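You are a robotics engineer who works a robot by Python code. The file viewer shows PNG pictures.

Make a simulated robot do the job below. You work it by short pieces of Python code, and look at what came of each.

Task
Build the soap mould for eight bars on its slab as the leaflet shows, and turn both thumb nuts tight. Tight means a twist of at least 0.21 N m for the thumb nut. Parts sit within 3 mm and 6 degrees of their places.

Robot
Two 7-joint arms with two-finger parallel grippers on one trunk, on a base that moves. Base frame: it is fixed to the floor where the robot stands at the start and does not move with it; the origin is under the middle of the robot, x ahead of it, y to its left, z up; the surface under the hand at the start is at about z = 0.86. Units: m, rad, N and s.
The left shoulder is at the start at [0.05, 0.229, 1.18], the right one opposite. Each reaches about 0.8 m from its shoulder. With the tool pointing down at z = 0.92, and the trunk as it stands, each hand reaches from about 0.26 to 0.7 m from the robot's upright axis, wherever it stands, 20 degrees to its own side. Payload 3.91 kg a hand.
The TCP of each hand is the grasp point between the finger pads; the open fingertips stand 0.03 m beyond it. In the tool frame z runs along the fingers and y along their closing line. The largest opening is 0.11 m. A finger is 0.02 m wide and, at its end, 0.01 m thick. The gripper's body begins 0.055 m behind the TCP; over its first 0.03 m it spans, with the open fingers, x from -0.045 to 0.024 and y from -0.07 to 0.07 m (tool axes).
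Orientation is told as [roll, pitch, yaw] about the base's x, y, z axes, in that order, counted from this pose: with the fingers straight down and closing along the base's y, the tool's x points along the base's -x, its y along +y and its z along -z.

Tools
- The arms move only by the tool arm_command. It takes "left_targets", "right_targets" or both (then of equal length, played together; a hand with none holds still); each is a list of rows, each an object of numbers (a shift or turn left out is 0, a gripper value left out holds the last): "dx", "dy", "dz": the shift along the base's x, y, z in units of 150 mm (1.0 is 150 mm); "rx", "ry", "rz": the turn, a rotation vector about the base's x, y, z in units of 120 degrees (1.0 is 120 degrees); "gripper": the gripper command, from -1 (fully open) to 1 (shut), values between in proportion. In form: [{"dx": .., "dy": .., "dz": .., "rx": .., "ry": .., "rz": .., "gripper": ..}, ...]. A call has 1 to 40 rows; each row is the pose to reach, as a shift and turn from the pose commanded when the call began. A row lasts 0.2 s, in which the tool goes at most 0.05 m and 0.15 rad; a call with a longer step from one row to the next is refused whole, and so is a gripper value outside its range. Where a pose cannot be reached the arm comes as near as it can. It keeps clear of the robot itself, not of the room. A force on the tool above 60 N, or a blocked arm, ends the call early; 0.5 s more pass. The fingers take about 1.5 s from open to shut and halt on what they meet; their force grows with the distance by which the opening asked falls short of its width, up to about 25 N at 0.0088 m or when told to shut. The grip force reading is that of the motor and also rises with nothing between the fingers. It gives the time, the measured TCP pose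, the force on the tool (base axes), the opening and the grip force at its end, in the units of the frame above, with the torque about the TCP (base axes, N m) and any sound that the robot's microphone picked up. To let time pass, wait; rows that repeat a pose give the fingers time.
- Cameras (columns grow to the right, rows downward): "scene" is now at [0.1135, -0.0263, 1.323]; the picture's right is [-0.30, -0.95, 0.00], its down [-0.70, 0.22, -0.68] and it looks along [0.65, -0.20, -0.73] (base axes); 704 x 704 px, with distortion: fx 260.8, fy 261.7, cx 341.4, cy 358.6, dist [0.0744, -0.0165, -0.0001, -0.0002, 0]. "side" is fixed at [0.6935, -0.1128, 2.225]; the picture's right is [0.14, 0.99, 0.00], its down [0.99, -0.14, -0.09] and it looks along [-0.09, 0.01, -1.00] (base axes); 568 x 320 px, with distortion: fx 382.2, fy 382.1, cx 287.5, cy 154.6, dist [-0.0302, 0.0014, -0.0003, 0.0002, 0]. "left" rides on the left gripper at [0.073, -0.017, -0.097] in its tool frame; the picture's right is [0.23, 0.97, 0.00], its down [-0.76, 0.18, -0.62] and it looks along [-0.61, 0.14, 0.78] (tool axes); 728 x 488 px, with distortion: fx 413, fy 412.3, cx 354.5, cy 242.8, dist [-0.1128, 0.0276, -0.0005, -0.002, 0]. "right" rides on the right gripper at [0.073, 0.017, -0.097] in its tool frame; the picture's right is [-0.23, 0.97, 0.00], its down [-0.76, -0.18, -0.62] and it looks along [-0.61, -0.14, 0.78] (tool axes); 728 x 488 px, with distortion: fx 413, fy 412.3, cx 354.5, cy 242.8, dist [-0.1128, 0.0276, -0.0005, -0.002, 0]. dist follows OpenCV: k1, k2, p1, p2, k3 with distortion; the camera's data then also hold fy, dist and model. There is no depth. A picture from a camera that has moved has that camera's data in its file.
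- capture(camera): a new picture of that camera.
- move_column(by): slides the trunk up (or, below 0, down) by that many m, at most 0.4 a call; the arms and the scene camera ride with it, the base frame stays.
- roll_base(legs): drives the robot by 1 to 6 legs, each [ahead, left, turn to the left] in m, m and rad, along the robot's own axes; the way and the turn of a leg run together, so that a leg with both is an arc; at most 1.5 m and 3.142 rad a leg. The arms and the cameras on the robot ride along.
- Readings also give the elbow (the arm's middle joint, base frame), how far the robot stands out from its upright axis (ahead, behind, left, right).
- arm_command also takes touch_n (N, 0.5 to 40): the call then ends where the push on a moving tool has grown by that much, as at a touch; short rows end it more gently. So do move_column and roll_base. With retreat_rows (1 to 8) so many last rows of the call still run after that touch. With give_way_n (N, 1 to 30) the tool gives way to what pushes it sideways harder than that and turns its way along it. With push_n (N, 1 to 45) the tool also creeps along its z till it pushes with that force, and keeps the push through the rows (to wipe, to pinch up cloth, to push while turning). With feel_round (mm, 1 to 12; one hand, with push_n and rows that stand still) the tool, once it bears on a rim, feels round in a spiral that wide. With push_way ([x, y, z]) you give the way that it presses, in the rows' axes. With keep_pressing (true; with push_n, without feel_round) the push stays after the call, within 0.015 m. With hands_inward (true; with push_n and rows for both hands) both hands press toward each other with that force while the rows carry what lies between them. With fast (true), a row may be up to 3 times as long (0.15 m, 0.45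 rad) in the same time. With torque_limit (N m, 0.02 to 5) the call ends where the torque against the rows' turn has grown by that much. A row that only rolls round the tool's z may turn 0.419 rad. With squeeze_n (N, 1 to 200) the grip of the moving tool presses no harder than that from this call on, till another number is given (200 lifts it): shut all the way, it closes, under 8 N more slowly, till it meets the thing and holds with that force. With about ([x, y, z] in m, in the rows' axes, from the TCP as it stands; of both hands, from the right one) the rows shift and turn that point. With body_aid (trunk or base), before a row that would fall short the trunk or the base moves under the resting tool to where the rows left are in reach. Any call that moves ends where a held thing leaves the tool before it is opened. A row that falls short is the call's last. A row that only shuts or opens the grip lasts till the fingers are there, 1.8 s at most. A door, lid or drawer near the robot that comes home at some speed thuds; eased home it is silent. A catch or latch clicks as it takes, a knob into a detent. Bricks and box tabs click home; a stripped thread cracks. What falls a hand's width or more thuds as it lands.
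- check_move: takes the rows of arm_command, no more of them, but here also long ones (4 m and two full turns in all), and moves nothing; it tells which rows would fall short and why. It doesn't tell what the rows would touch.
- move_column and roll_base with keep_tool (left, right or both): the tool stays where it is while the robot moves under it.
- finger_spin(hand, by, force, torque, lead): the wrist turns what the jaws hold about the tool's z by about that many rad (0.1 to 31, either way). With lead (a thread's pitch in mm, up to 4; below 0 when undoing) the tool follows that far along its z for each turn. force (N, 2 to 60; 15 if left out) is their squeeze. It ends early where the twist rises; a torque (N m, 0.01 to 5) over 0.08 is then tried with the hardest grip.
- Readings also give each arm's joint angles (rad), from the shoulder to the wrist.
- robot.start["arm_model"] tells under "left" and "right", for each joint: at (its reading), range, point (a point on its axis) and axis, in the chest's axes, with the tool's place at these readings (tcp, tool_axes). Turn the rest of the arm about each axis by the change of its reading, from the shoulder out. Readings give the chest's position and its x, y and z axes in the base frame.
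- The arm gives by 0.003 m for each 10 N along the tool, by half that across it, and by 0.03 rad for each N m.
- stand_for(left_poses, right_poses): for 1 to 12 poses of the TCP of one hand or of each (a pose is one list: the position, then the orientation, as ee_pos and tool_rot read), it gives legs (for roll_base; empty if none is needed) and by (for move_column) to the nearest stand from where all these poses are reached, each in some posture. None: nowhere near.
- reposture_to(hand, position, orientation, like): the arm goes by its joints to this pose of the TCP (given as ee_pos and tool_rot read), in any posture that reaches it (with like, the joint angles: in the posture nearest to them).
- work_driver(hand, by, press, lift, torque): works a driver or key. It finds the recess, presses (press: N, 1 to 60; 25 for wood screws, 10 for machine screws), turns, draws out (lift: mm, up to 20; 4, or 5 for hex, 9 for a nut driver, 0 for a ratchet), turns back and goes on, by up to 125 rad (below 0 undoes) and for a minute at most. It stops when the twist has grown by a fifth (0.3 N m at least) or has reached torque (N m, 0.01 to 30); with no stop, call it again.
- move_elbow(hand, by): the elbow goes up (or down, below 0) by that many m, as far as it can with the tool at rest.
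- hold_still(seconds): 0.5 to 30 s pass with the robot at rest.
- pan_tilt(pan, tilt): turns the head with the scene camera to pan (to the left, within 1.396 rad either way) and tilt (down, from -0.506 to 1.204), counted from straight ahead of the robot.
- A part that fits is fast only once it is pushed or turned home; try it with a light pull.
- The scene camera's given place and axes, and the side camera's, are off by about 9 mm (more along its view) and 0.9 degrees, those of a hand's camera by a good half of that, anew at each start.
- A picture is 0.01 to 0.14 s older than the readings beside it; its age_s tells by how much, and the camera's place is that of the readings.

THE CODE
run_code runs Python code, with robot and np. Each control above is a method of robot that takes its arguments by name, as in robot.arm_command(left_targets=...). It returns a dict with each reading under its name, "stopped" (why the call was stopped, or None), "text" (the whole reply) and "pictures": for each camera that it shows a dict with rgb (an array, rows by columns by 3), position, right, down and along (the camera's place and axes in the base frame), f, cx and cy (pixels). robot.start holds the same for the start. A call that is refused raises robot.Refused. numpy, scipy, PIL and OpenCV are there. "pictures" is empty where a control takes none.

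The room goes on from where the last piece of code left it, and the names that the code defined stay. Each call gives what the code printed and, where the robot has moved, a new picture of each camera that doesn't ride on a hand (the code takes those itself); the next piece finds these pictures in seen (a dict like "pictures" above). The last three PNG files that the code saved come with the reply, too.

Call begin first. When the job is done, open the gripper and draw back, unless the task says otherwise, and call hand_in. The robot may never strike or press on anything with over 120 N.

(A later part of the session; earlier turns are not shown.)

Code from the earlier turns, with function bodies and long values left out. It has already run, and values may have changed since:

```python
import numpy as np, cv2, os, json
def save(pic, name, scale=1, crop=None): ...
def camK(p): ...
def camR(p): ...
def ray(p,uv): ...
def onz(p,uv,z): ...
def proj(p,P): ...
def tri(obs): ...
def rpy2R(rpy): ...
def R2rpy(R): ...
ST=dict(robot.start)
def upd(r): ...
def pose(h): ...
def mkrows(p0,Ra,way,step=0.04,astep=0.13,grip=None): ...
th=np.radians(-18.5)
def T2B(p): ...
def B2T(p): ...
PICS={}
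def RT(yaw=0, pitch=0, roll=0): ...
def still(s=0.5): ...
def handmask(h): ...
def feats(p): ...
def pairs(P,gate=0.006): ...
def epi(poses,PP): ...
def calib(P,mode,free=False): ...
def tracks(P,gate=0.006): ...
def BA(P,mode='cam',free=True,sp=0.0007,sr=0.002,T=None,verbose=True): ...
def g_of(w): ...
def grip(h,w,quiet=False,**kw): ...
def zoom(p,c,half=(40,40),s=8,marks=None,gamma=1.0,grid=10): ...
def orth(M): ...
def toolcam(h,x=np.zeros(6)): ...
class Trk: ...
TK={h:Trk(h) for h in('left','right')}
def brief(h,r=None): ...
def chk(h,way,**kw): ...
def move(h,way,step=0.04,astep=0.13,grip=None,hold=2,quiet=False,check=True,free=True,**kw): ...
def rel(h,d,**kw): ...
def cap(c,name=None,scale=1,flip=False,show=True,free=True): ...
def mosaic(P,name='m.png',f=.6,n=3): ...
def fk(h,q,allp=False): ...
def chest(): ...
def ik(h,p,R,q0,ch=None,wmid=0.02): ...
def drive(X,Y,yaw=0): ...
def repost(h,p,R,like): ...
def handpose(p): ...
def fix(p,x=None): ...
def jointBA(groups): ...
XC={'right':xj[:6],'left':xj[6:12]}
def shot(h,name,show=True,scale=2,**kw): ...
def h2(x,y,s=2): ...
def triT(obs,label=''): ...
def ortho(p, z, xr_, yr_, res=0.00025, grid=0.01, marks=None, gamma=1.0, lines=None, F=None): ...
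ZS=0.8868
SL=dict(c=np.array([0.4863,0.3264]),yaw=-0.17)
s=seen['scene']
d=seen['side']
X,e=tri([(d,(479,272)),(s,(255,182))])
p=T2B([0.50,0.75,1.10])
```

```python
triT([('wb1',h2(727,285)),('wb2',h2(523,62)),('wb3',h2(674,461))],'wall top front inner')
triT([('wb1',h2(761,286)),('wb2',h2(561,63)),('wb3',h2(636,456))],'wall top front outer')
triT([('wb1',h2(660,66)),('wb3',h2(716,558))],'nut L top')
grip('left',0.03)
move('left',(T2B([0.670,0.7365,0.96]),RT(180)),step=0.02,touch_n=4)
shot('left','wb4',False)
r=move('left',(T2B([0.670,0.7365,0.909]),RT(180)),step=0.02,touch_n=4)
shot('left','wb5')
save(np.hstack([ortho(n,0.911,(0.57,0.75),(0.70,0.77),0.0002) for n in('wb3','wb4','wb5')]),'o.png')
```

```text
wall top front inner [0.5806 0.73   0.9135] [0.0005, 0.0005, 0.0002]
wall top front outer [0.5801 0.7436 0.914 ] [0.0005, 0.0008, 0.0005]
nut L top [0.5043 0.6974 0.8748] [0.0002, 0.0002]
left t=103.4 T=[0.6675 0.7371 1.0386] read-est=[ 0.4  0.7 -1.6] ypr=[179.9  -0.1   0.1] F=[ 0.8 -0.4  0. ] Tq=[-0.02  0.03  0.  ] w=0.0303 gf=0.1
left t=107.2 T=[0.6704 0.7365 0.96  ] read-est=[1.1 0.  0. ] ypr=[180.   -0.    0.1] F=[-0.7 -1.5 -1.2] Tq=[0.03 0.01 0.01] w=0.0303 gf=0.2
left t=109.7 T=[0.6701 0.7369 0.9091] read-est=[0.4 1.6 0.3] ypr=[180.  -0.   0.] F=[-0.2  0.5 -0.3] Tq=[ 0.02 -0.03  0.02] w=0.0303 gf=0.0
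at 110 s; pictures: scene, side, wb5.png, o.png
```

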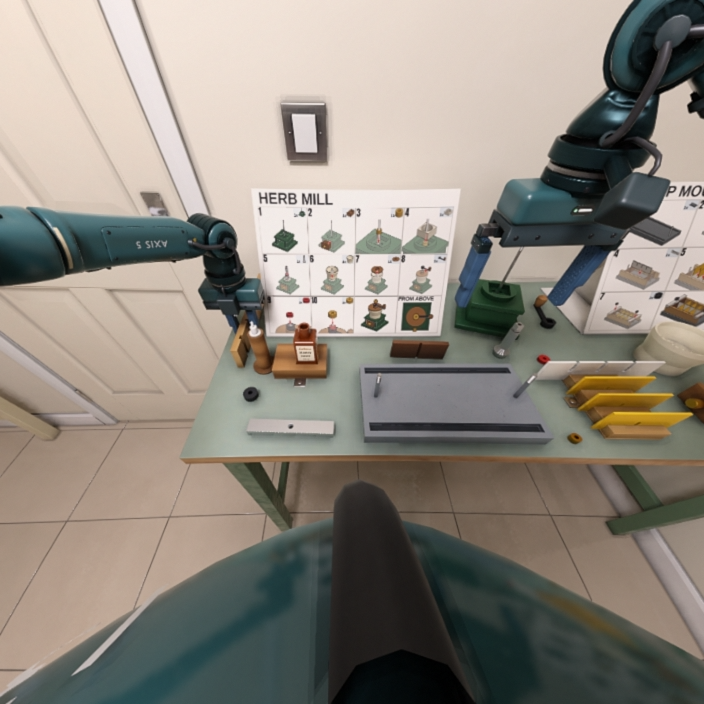

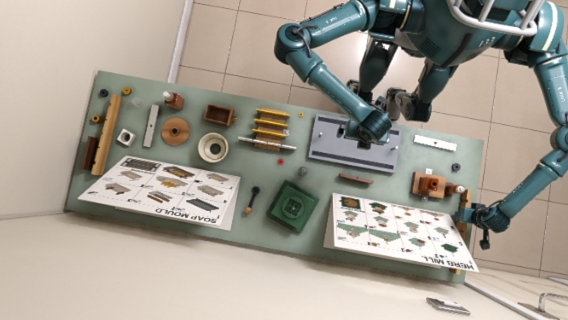

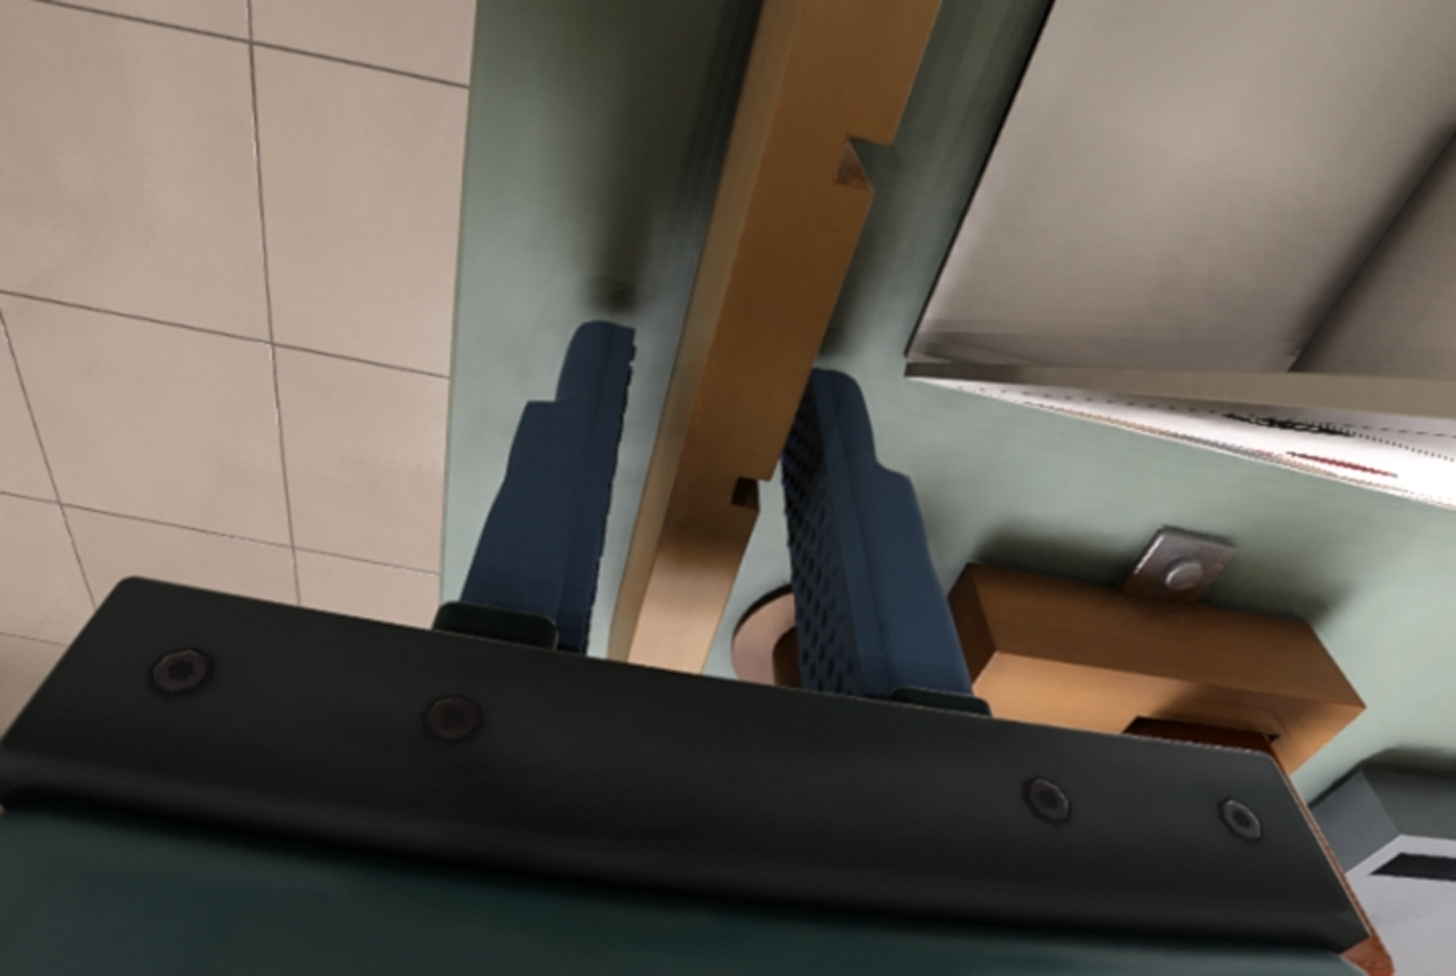

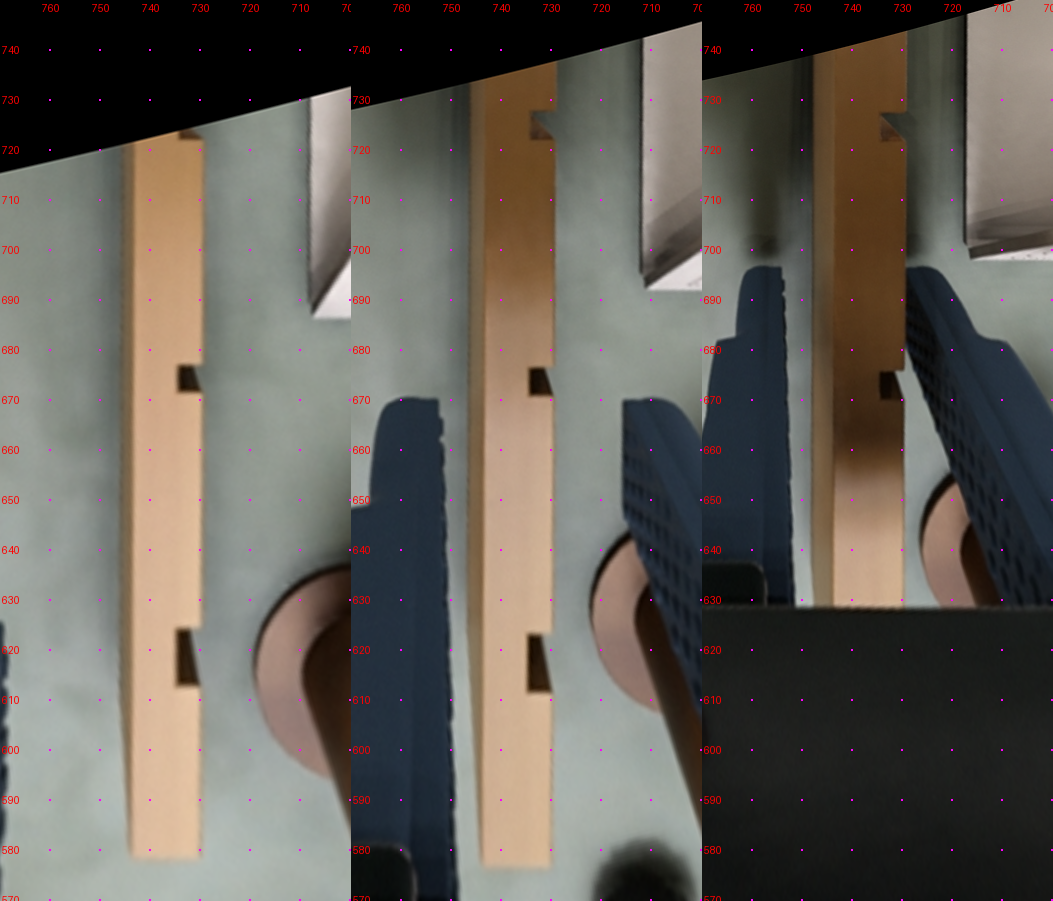

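```python
r=grip('left',0.0); still(0.5); brief('left'); shot('left','wb6',False)
rel('left',[0,0,0.015],step=0.005); still(1); brief('left'); shot('left','wb7',False)
def toolview(p):
    # the same picture, with the camera's pose told in the tool frame
    if isinstance(p,str): p=PICS[p]
    q=dict(p);q.update(toolcam(p['hand'],XC[p['hand']]));return q
def tool_xy(p,z,xr_,yr_,res=0.0002,**kw):
    return ortho(toolview(p),z,xr_,yr_,res,F=lambda X,Y:np.stack([X,Y,X*0+z],-1),**kw)
save(np.hstack([tool_xy(n,-0.005,(-0.05,0.08),(-0.03,0.03),0.00015,gamma=.7) for n in('wb5','wb6','wb7')]),'o.png')
```

```text
left t=110.5 T=[0.67   0.737  0.9089] read-est=[0.5 1.5 0.6] ypr=[180.    0.    0.1] F=[ 0.6 -0.8  0.1] Tq=[ 0.01 -0.03 -0.04] w=0.0138 gf=24.5
left t=111.0 T=[0.67   0.737  0.9089] read-est=[0.5 1.5 0.6] ypr=[180.    0.    0.1] F=[0.9 0.2 0.8] Tq=[-0.01 -0.   -0.05] w=0.0138 gf=25.2
left t=112.3 T=[0.6703 0.737  0.9241] read-est=[ 1.7 -0.1  0.9] ypr=[179.9  -0.    0.1] F=[-0.8 -0.5 -1.5] Tq=[0.01 0.11 0.  ] w=0.0138 gf=25.0
left t=113.3 T=[0.6703 0.737  0.9241] read-est=[ 1.6 -0.2  0.6] ypr=[179.9  -0.    0.1] F=[ 0.1 -0.1 -0.5] Tq=[-0.    0.04 -0.01] w=0.0138 gf=24.9
at 113 s; pictures: scene, side, o.png
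```

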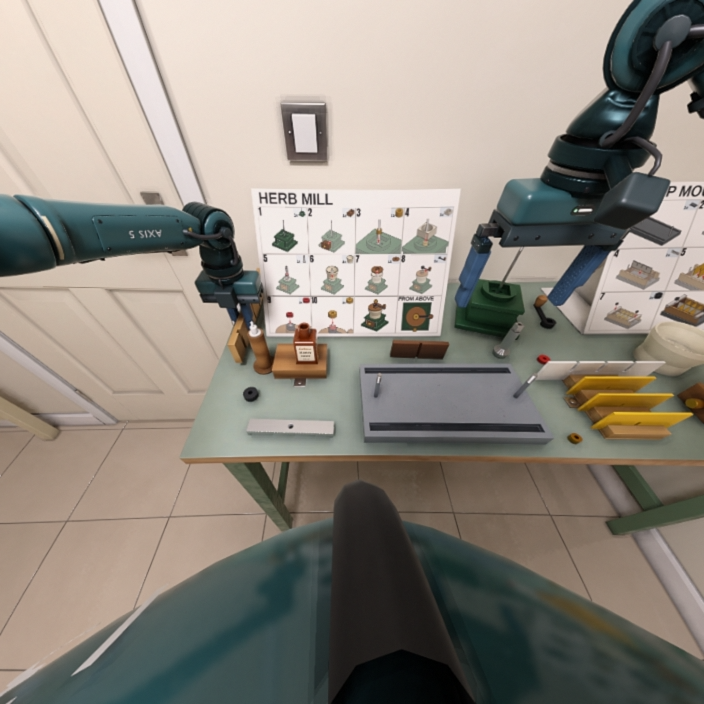

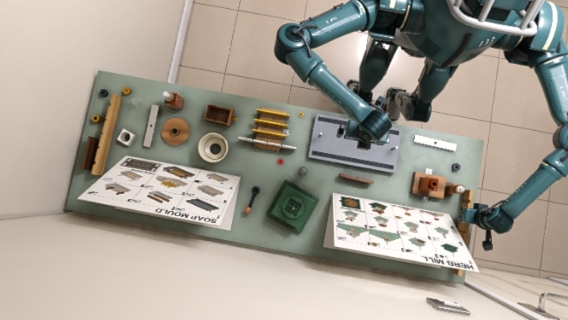

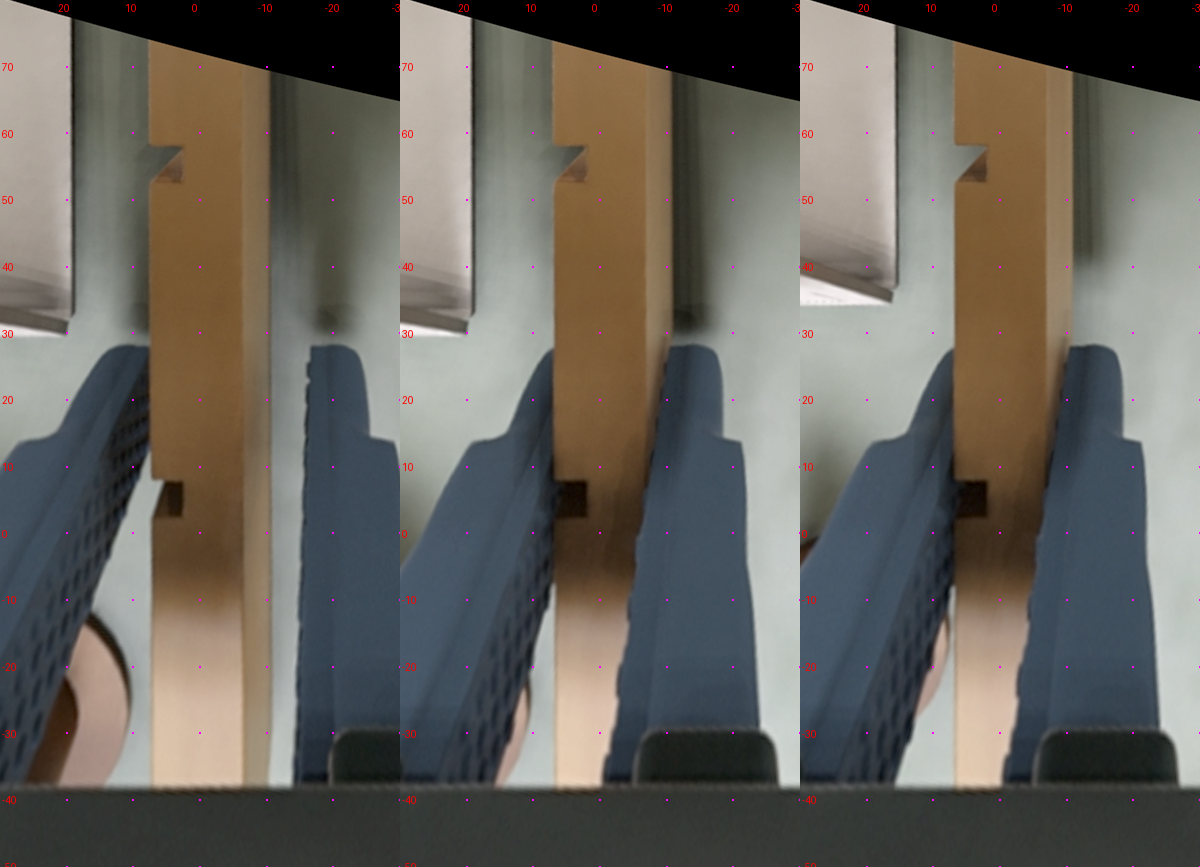

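```python
move('right',(T2B([0.46,0.20,1.12]),RT(0)))
move('left',[(T2B([0.670,0.742,0.96]),RT(180)),(T2B([0.670,0.76,1.08]),RT(180)),(T2B([0.49,0.76,1.10]),RT(180))],step=0.02)
move('left',(T2B([0.49,0.70,1.10]),RT(90)),astep=0.08)
drive(0.05,0.29)
shot('left','wb8',False)
save(np.hstack([tool_xy(n,-0.005,(-0.05,0.08),(-0.03,0.03),0.00015,gamma=.7) for n in('wb7','wb8')]),'o.png')
```

```text
right t=114.6 T=[0.4605 0.2001 1.1211] read-est=[0.4 0.1 1. ] ypr=[-0.1 -0.  -0. ] F=[-0.8 -0.3 -0.6] Tq=[ 0.02 -0.02  0.02] w=0.1098 gf=0.0
left t=119.0 T=[0.4905 0.7598 1.1008] read-est=[ 0.7 -0.3  1.1] ypr=[-179.7    0.2    0.1] F=[-0.6  0.4 -0.7] Tq=[-0.03  0.12 -0.01] w=0.0138 gf=25.3
left t=123.5 T=[0.49   0.7002 1.1003] read-est=[-0.   0.2  0.4] ypr=[90.  -0.2 -0.2] F=[-1.  -0.  -1.2] Tq=[ 0.03 -0.02 -0.01] w=0.0138 gf=24.8
base [0.0497 0.2893 1.1847] 0.05 None t 126.0
at 126 s; pictures: scene, side, o.png
```

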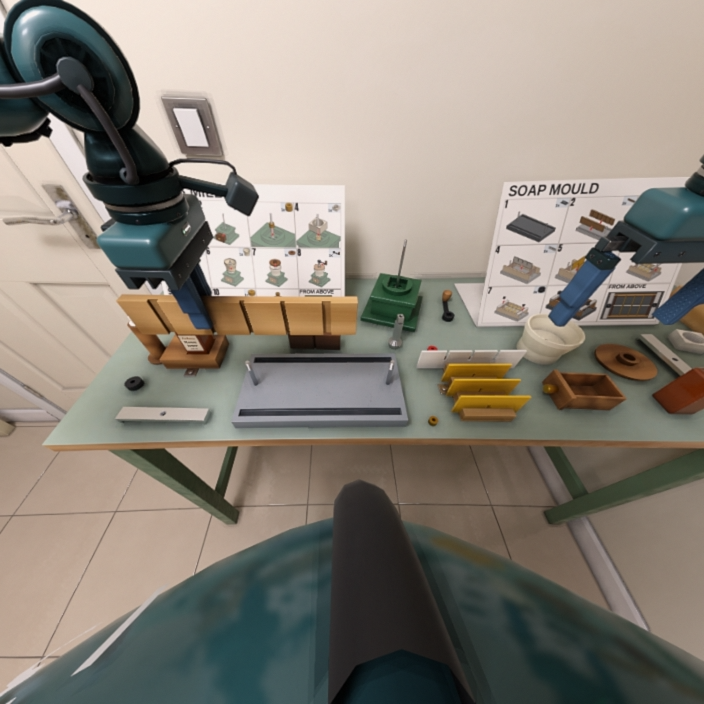

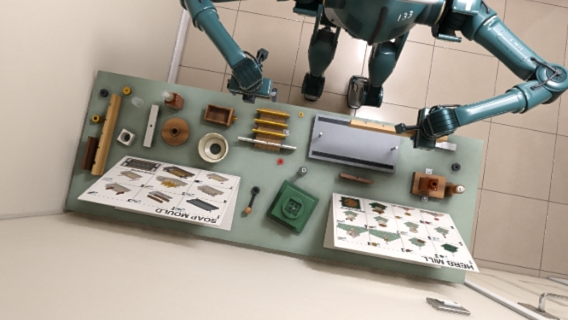

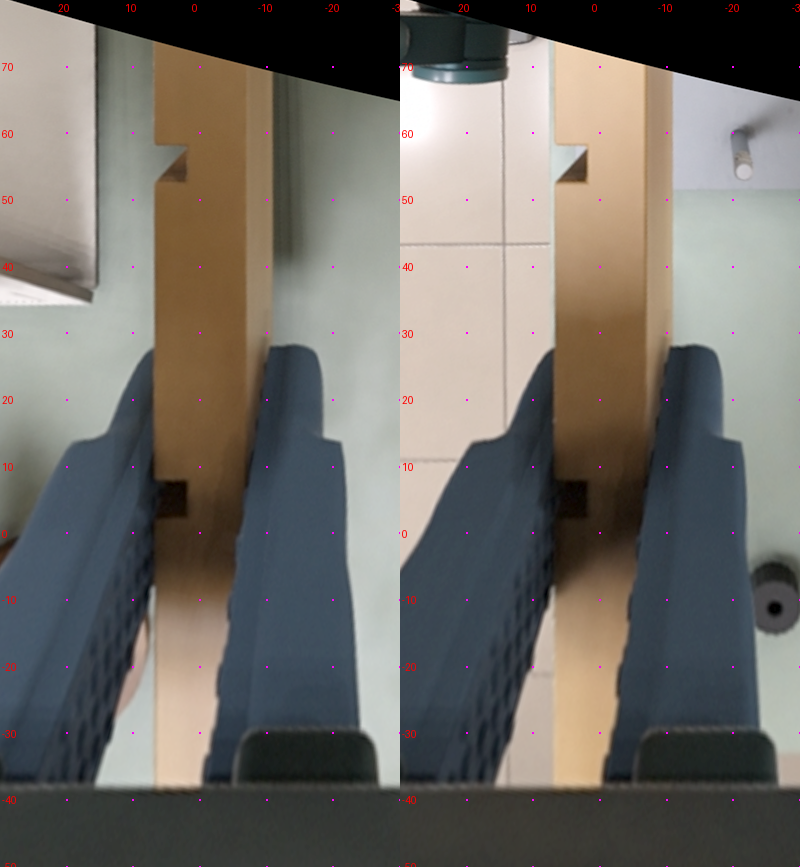

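```python
def SP(u,v,z):
    # slab frame: u away from the robot, v to the left, from the slab's middle
    a=np.radians(SL['yaw']);c=SL['c']
    return T2B([c[0]+u*np.cos(a)-v*np.sin(a),c[1]+u*np.sin(a)+v*np.cos(a),z])
def toS(P):
    t=B2T(P);a=np.radians(SL['yaw']);d=t[...,:2]-SL['c']
    return np.stack([d[...,0]*np.cos(a)+d[...,1]*np.sin(a),-d[...,0]*np.sin(a)+d[...,1]*np.cos(a),t[...,2]],-1)
def RS(yaw,pitch=0,roll=0): return RT(yaw+SL['yaw'],pitch,roll)
move('left',[(SP(0.062,0.0553,1.04),RS(90)),(SP(0.062,0.0553,0.96),RS(90))],step=0.02)
shot('left','p1',False)
move('left',(SP(0.062,0.0553,0.940),RS(90)),step=0.005,touch_n=4)
shot('left','p2')
move('right',[(T2B([0.50,0.08,1.08]),RT(15)),(T2B([0.51,0.11,1.0]),RT(15))],step=0.03)
shot('right','p3')
```

```text
left t=129.6 T=[0.5487 0.3813 0.96  ] read-est=[ 0.3 -0.3  0.1] ypr=[89.7  0.1  0. ] F=[ 0.2  0.8 -1.9] Tq=[ 0.06 -0.03  0.03] w=0.0138 gf=25.1
left t=131.3 T=[0.5487 0.3816 0.9399] read-est=[ 0.7  0.3 -0.2] ypr=[89.9 -0.  -0. ] F=[ 0.6 -0.3 -0.7] Tq=[0.08 0.04 0.02] w=0.0138 gf=24.8
right t=133.6 T=[0.51   0.1119 1.0007] read-est=[-0.   1.3  0.4] ypr=[15.1  0.  -0. ] F=[ 0.1 -0.2  0.9] Tq=[0.03 0.02 0.  ] w=0.1098 gf=0.1
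at 134 s; pictures: scene, side, p2.png, p3.png
```

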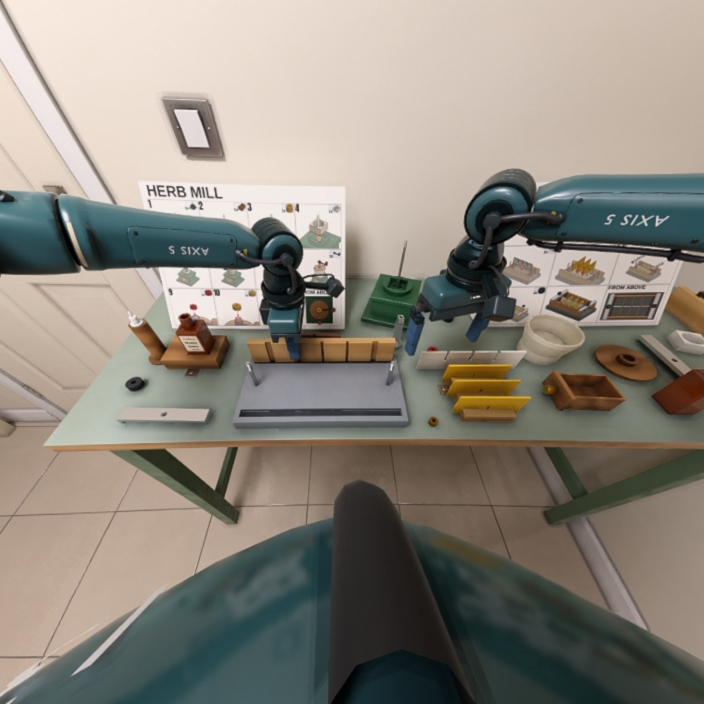

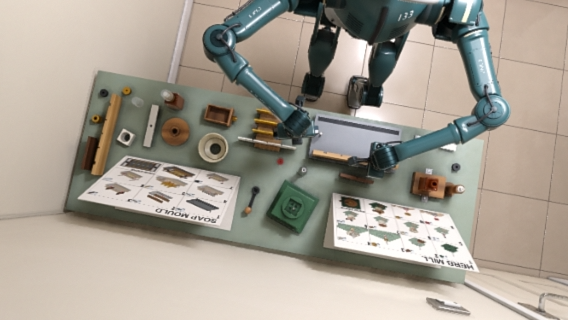

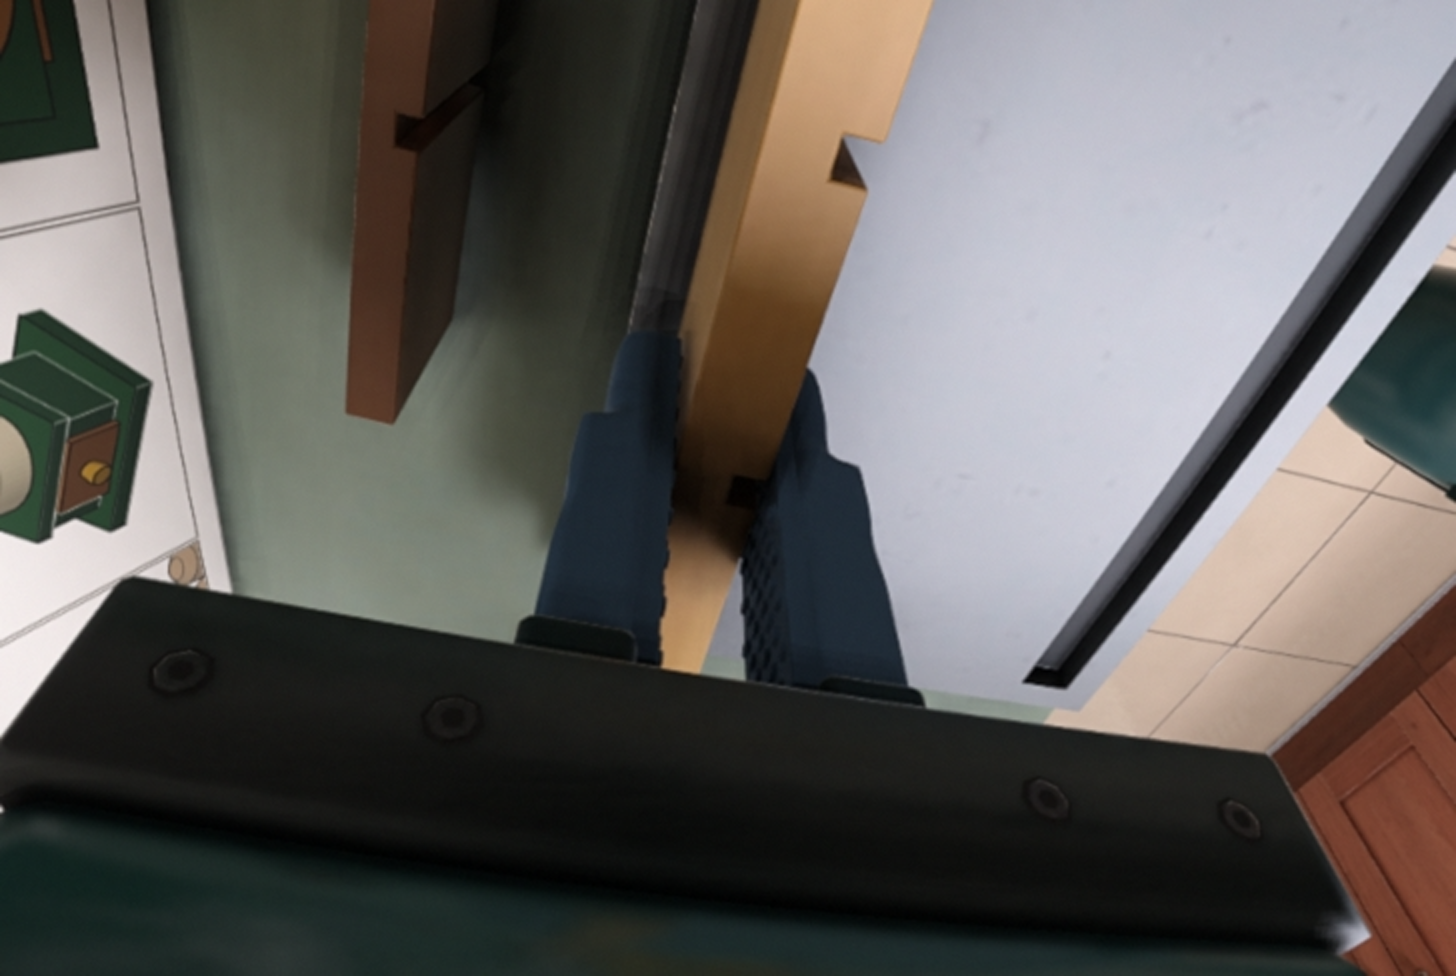

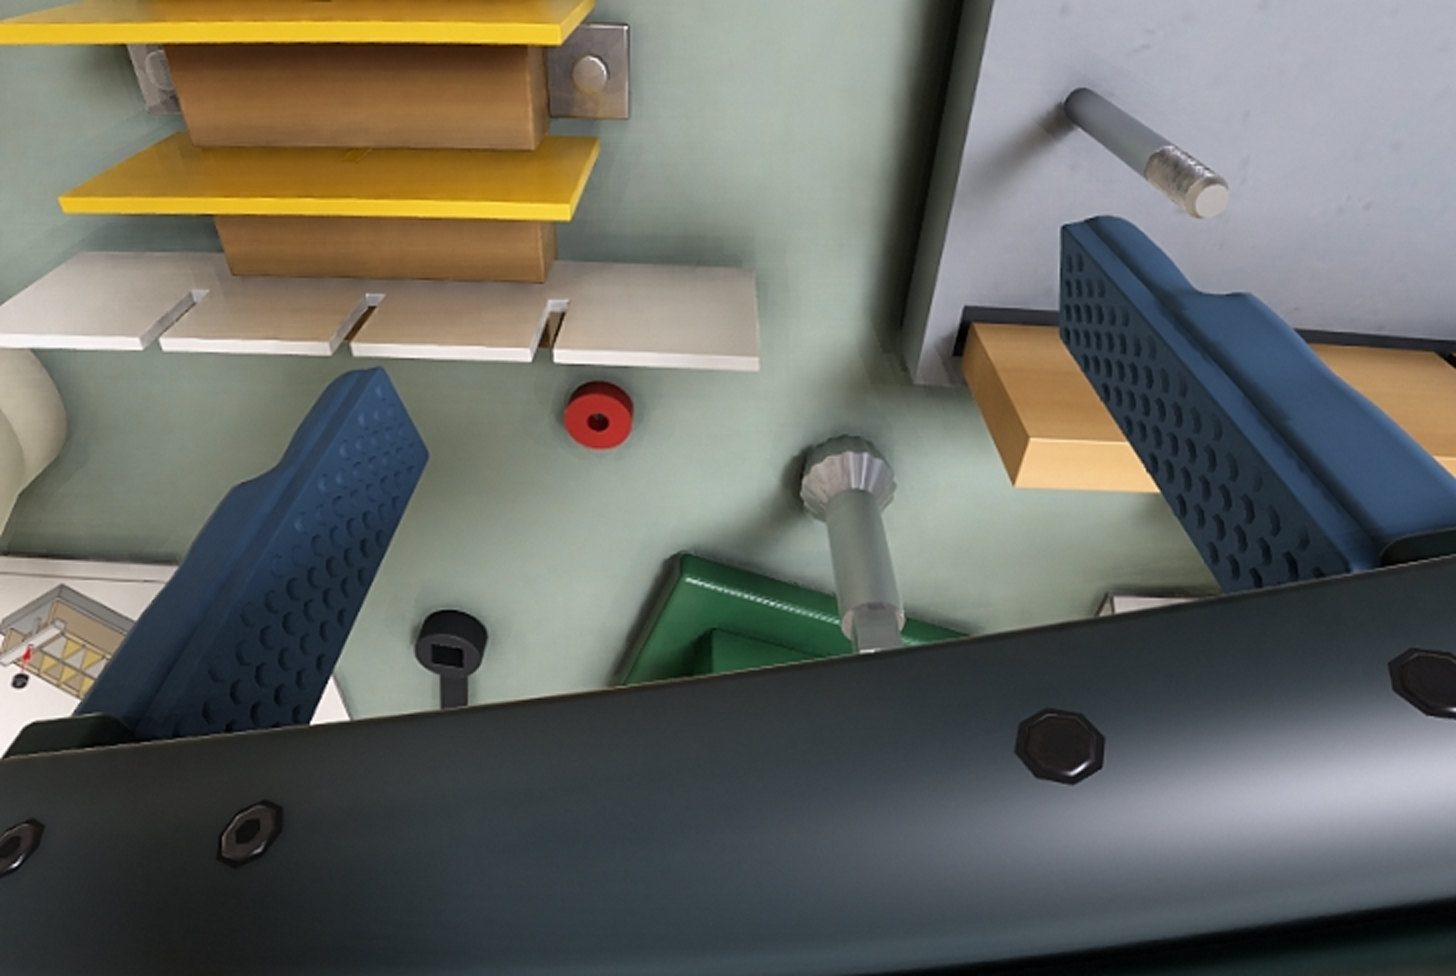

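```python
def boxedges(c,R,half):
    import itertools
    V={s:np.array(c)+R@(np.array(s)*half) for s in itertools.product((-1,1),repeat=3)}
    return [(V[a],V[b]) for a in V for b in V if a<b and sum(x!=y for x,y in zip(a,b))==1]
def rect(u0,u1,v0,v1,z):
    c=[SP(u0,v0,z),SP(u1,v0,z),SP(u1,v1,z),SP(u0,v1,z)];return [(c[i],c[(i+1)%4]) for i in range(4)]
def over(p,c3,half,s,sets,gamma=0.8,grid=10):
    if isinstance(p,str): p=PICS[p]
    c=proj(p,c3) if len(c3)==3 else np.array(c3)
    if np.isscalar(half): half=(half,half)
    z=zoom(p,c,half,s,gamma=gamma,grid=grid).copy();x0=int(c[0]-half[0]);y0=int(c[1]-half[1])
    for edges,col in sets:
        for a,b in edges:
            n=max(2,int(np.linalg.norm(b-a)/0.0008))
            P=a+(b-a)*np.linspace(0,1,n)[:,None]
            cc=(P-p['position'])@camR(p);ok=(cc[:,2]>0.01)&(np.hypot(cc[:,0],cc[:,1])<1.6*cc[:,2])
            if ok.sum()<2: continue
            for u,v in (proj(p,P[ok])-[x0-0.5,y0-0.5])*s-0.5:
                if 0<=u<z.shape[1]-1 and 0<=v<z.shape[0]-1: z[int(v):int(v)+2,int(u):int(u)+2]=col
    return z
GR=rect(0.0545,0.0695,-0.1455,0.1455,ZS)+rect(-0.0695,-0.0545,-0.1455,0.1455,ZS)+rect(-0.08,0.08,-0.155,0.155,ZS)
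def held(p,c,half):
    P,R=(p['P'],p['R']) if isinstance(p,dict) else (TK[p].p,TK[p].R)
    return boxedges(P+R@np.array(c),R,np.array(half))
W=held(PICS['p2'],[0.0553,0,0.022],[0.145,0.007,0.027])
print(toS(PICS['p2']['P']),np.degrees(R2rpy(PICS['p2']['R']))-[0,0,np.degrees(th)+SL['yaw']])
save(np.hstack([over('p3',SP(0.062,-0.14,0.905),(40,60),8,[(GR,(0,255,0)),(W,(255,0,0))]),over('p2',(365,70),(50,60),8,[(GR,(0,255,0)),(W,(255,0,0))],gamma=0.5)]),'o.png')
```

```text
[0.0622 0.0554 0.9398] [-0.0441 -0.0039 90.2244]
at 134 s; pictures: o.png
```

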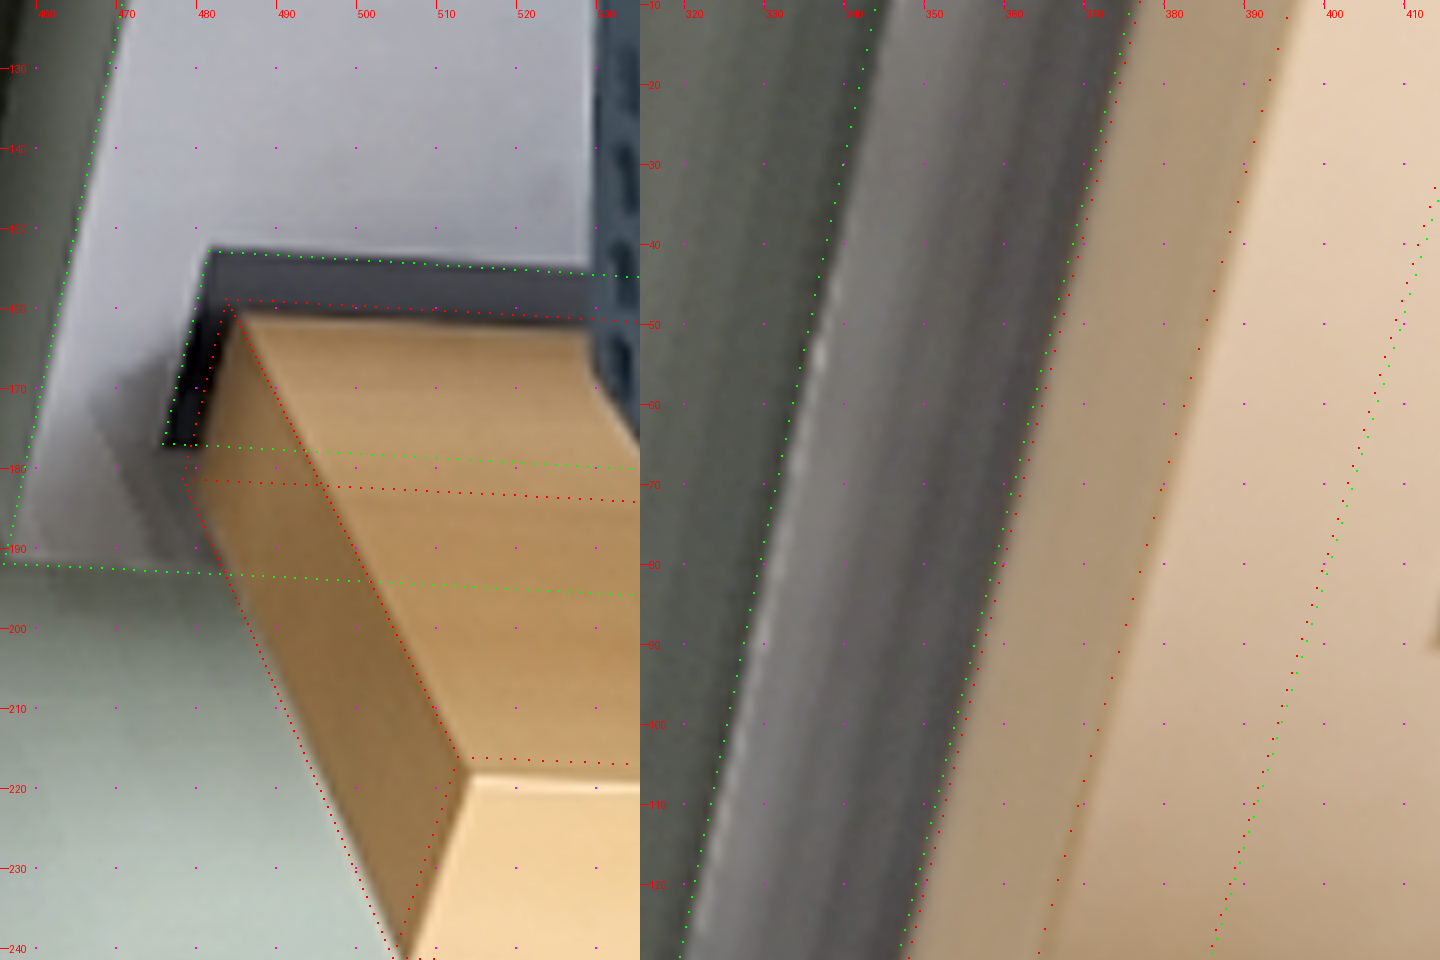

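```python
move('left',(SP(0.0617,0.0551,0.9375),RS(89.85)),step=0.002,touch_n=3)
shot('left','p2',False);shot('right','p3',False)
def show2():
    W=held(PICS['p2'],[0.0553,0,0.022],[0.145,0.007,0.027])
    print(toS(PICS['p2']['P']),np.degrees(R2rpy(PICS['p2']['R']))-[0,0,np.degrees(th)+SL['yaw']])
    return np.hstack([over('p3',SP(0.062,-0.14,0.905),(40,60),8,[(GR,(0,255,0)),(W,(255,0,0))]),over('p2',(365,70),(50,60),8,[(GR,(0,255,0)),(W,(255,0,0))],gamma=0.5)])
save(show2(),'o1.png')
r=rel('left',[0,0,-0.012],step=0.001,touch_n=3); print(r['text'])
shot('left','p2',False);shot('right','p3',False)
save(show2(),'o2.png')
```

```text
left t=134.6 T=[0.5482 0.3812 0.9376] read-est=[ 0.1 -0.4  0.3] ypr=[89.7 -0.  -0. ] F=[ 0.3  0.4 -1.7] Tq=[ 0.11 -0.02 -0.01] w=0.0138 gf=25.1
[0.0614 0.0546 0.9381] [ 0.0138 -0.0815 89.8006]
left t=137.5 T=[0.5485 0.3815 0.9289] read-est=[0. 0. 0.] ypr=[89.5 -0.1 -0.1] F=[-0.6  0.4 -0.1] Tq=[-0.03 -0.    0.01] w=0.0138 gf=25.6 STOPPED: stopped in row 12 (left hand): the force on the tool changed by as much as was asked; the commanded pose now lies on the row's line, as far along as the tool got
clock: 137.5
left_ee_pos: [0.6412, 0.1877, 0.9289]
left_tool_rot: [-0.001, -0.001, 1.24]
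left_wrist_force: [-0.4, 0.6, -0.1]
left_torque: [-0.03, 0.01, 0.01]
left_width: 0.0138
left_gripper_force: 25.6
left_joint angles: [1.649, 0.407, -1.899, 1.496, -1.471, 1.281, -0.515]
left_elbow: [0.5718, 0.4675, 1.2043]
right_ee_pos: [0.5192, -0.0544, 1.001]
right_tool_rot: [-0.001, 0.001, -0.058]
right_wrist_force: [-0.2, 0.0, -1.3]
right_torque: [0.0, 0.0, 0.01]
right_width: 0.1098
right_gripper_force: 0.1
right_joint angles: [1.761, 0.735, -1.801, 1.787, -1.454, 1.443, -2.377]
right_elbow: [0.279, -0.2332, 1.2274]
left joints allow a turn about the tool's z of: [2.443, -3.491]
trunk travel left (down, up): [-0.406, 0.097]
robot x, y, heading: [0.1383, 0.2595, -0.324]
stands out: [0.556, 0.295, 0.404, 0.489]
chest position: [0.1392, 0.2589, 1.1856]
chest axes: [[0.948, -0.3181, 0.0], [0.3181, 0.948, 0.0], [0.0, 0.0, 1.0]]
head pan, tilt: [-0.002, 0.85]
stopped in row 12 (left hand): the force on the tool changed by as much as was asked; the commanded pose now lies on the row's line, as far along as the tool got
[0.0622 0.0553 0.9286] [-0.0754  0.032  89.8242]
at 138 s; pictures: scene, side, o1.png, o2.png
```

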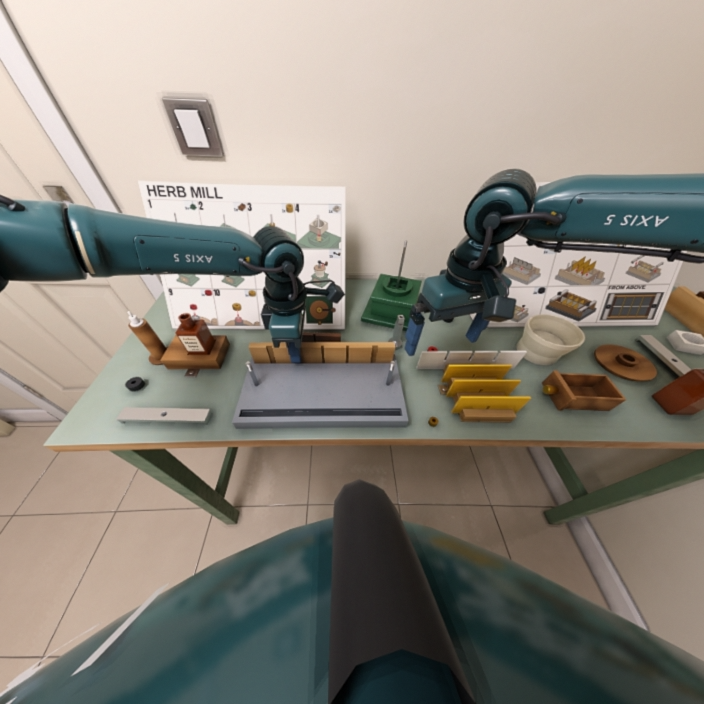

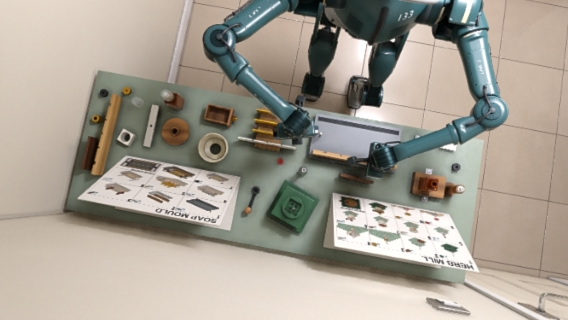

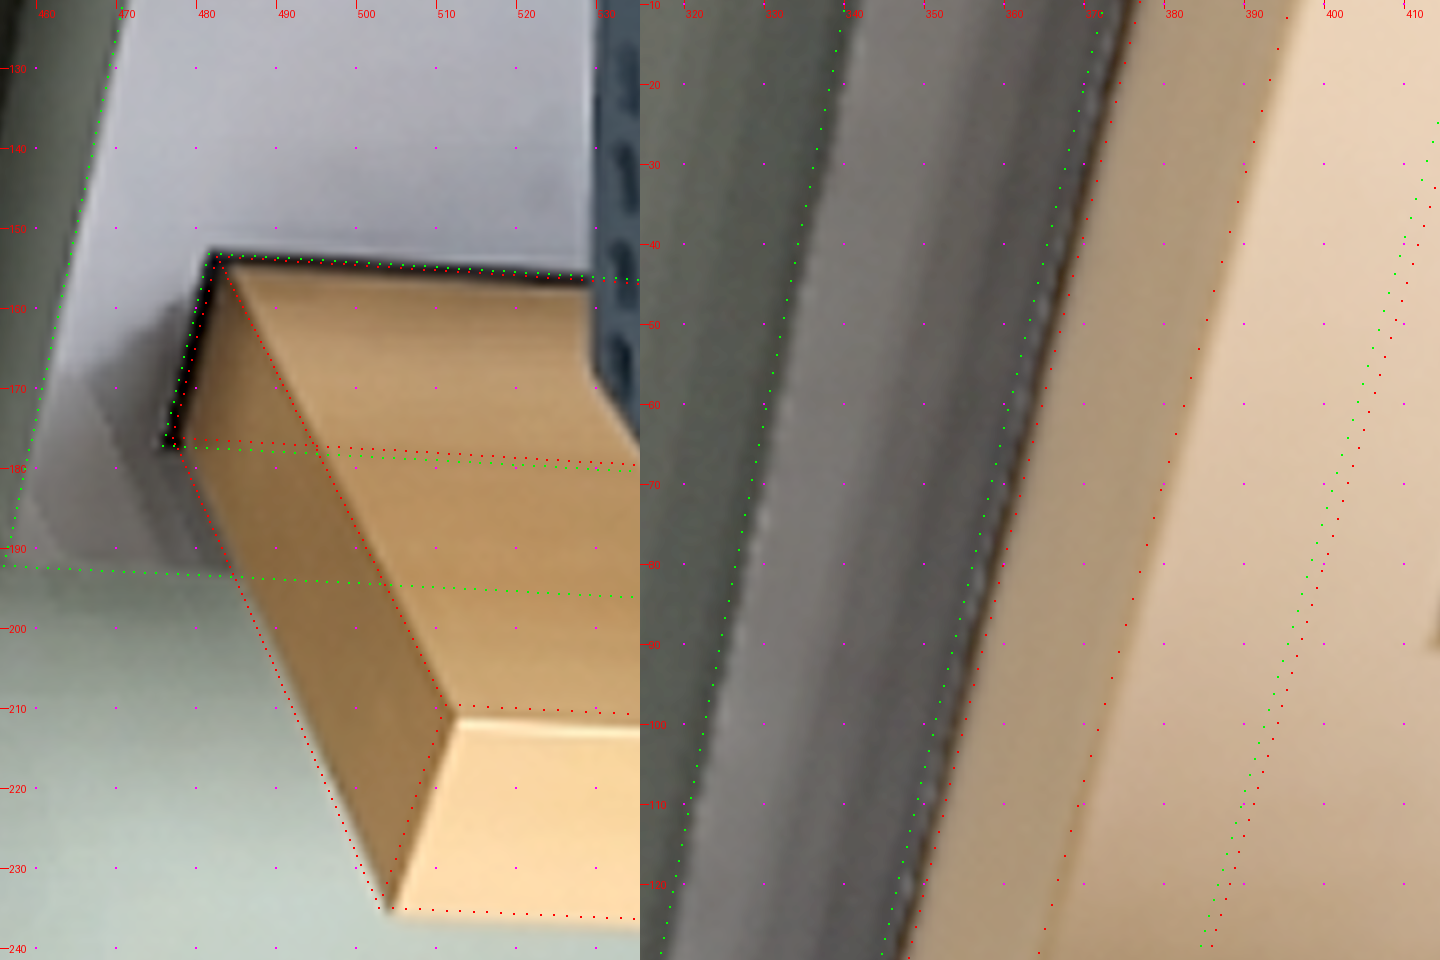

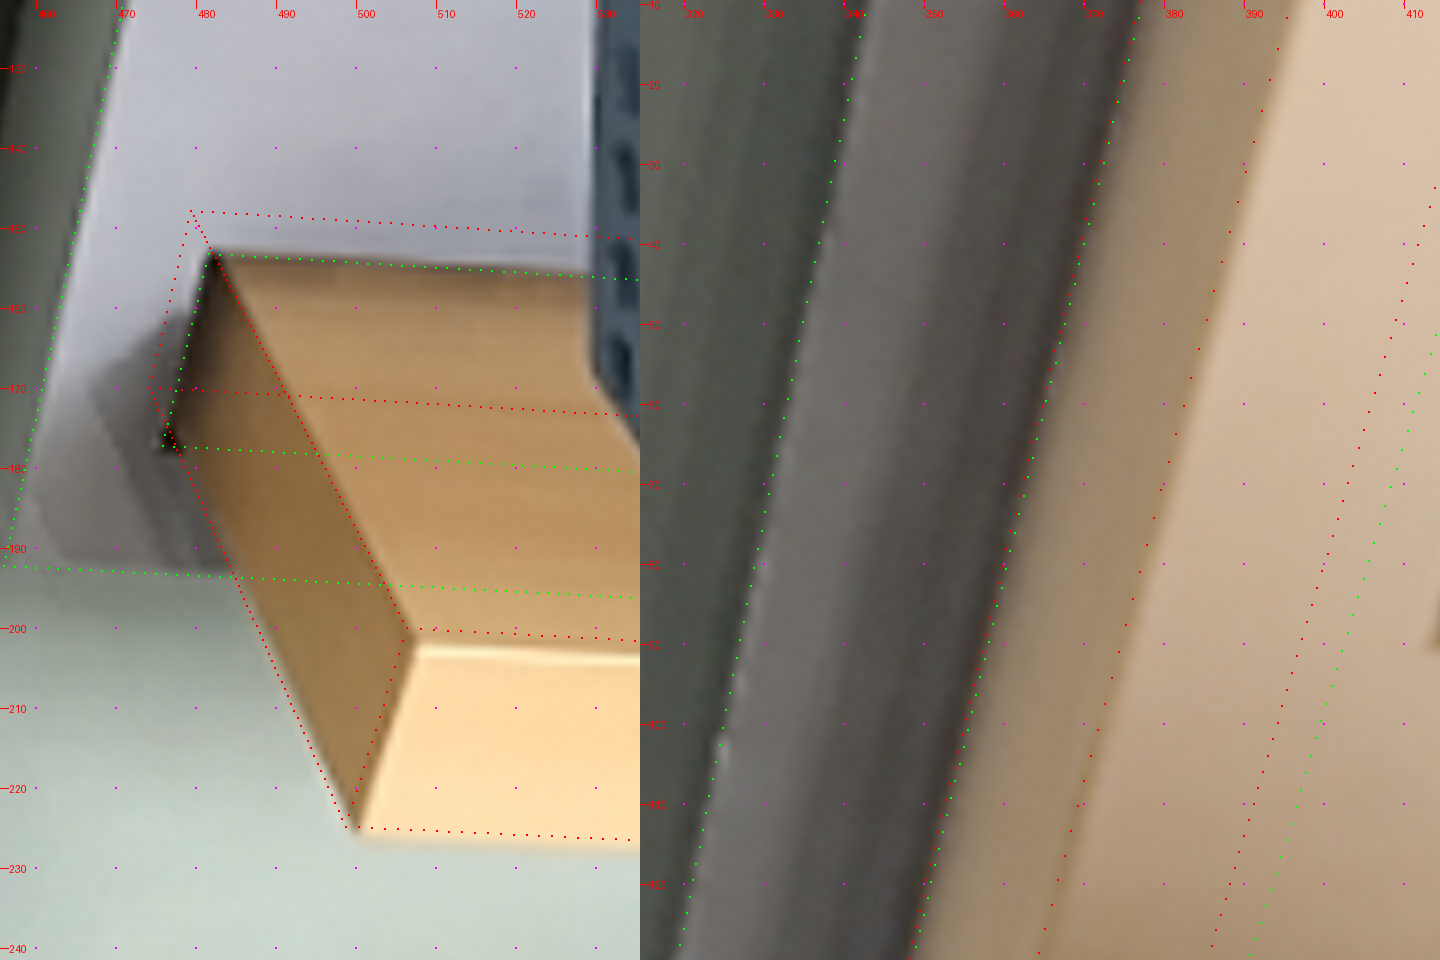

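```python
r=rel('left',[0,0,-0.004],step=0.0007,touch_n=6,free=False)
shot('left','p2',False,free=False);print(toS(PICS['p2']['P']))
grip('left',0.035)
rel('left',[0,0,0.06],step=0.015)
shot('left','p4');shot('right','p3',False)
WF=boxedges(SP(0.062,0,0.8788+0.027),RS(90),np.array([0.145,0.007,0.027]))
save(over('p3',SP(0.062,-0.14,0.905),(40,60),8,[(GR,(0,255,0)),(WF,(255,0,0))]),'o.png')
```

```text
left t=139.5 T=[0.5484 0.3809 0.9289] read-est=[0. 0. 0.] ypr=[89.5 -0.1 -0.1] F=[ 0.4 -1.5  0.1] Tq=[-0.02  0.    0.04] w=0.0138 gf=25.1 STOPPED: stopped in row 7 (left hand): the force on the tool changed by as much as was asked; the commanded pose now lies on the row's line, as far along as the tool got
[0.0621 0.0547 0.9287]
left t=140.0 T=[0.5484 0.3809 0.9289] read-est=[0. 0. 0.] ypr=[89.5 -0.1 -0.1] F=[-1.1  0.2  0.9] Tq=[0.01 0.01 0.03] w=0.0347 gf=0.1
left t=141.9 T=[0.5493 0.3819 0.9883] read-est=[ 0.9  1.  -0.6] ypr=[89.5 -0.1 -0.1] F=[ 0.1 -0.4 -0.3] Tq=[0.   0.   0.04] w=0.0347 gf=0.1
at 142 s; pictures: scene, side, p4.png, o.png
```

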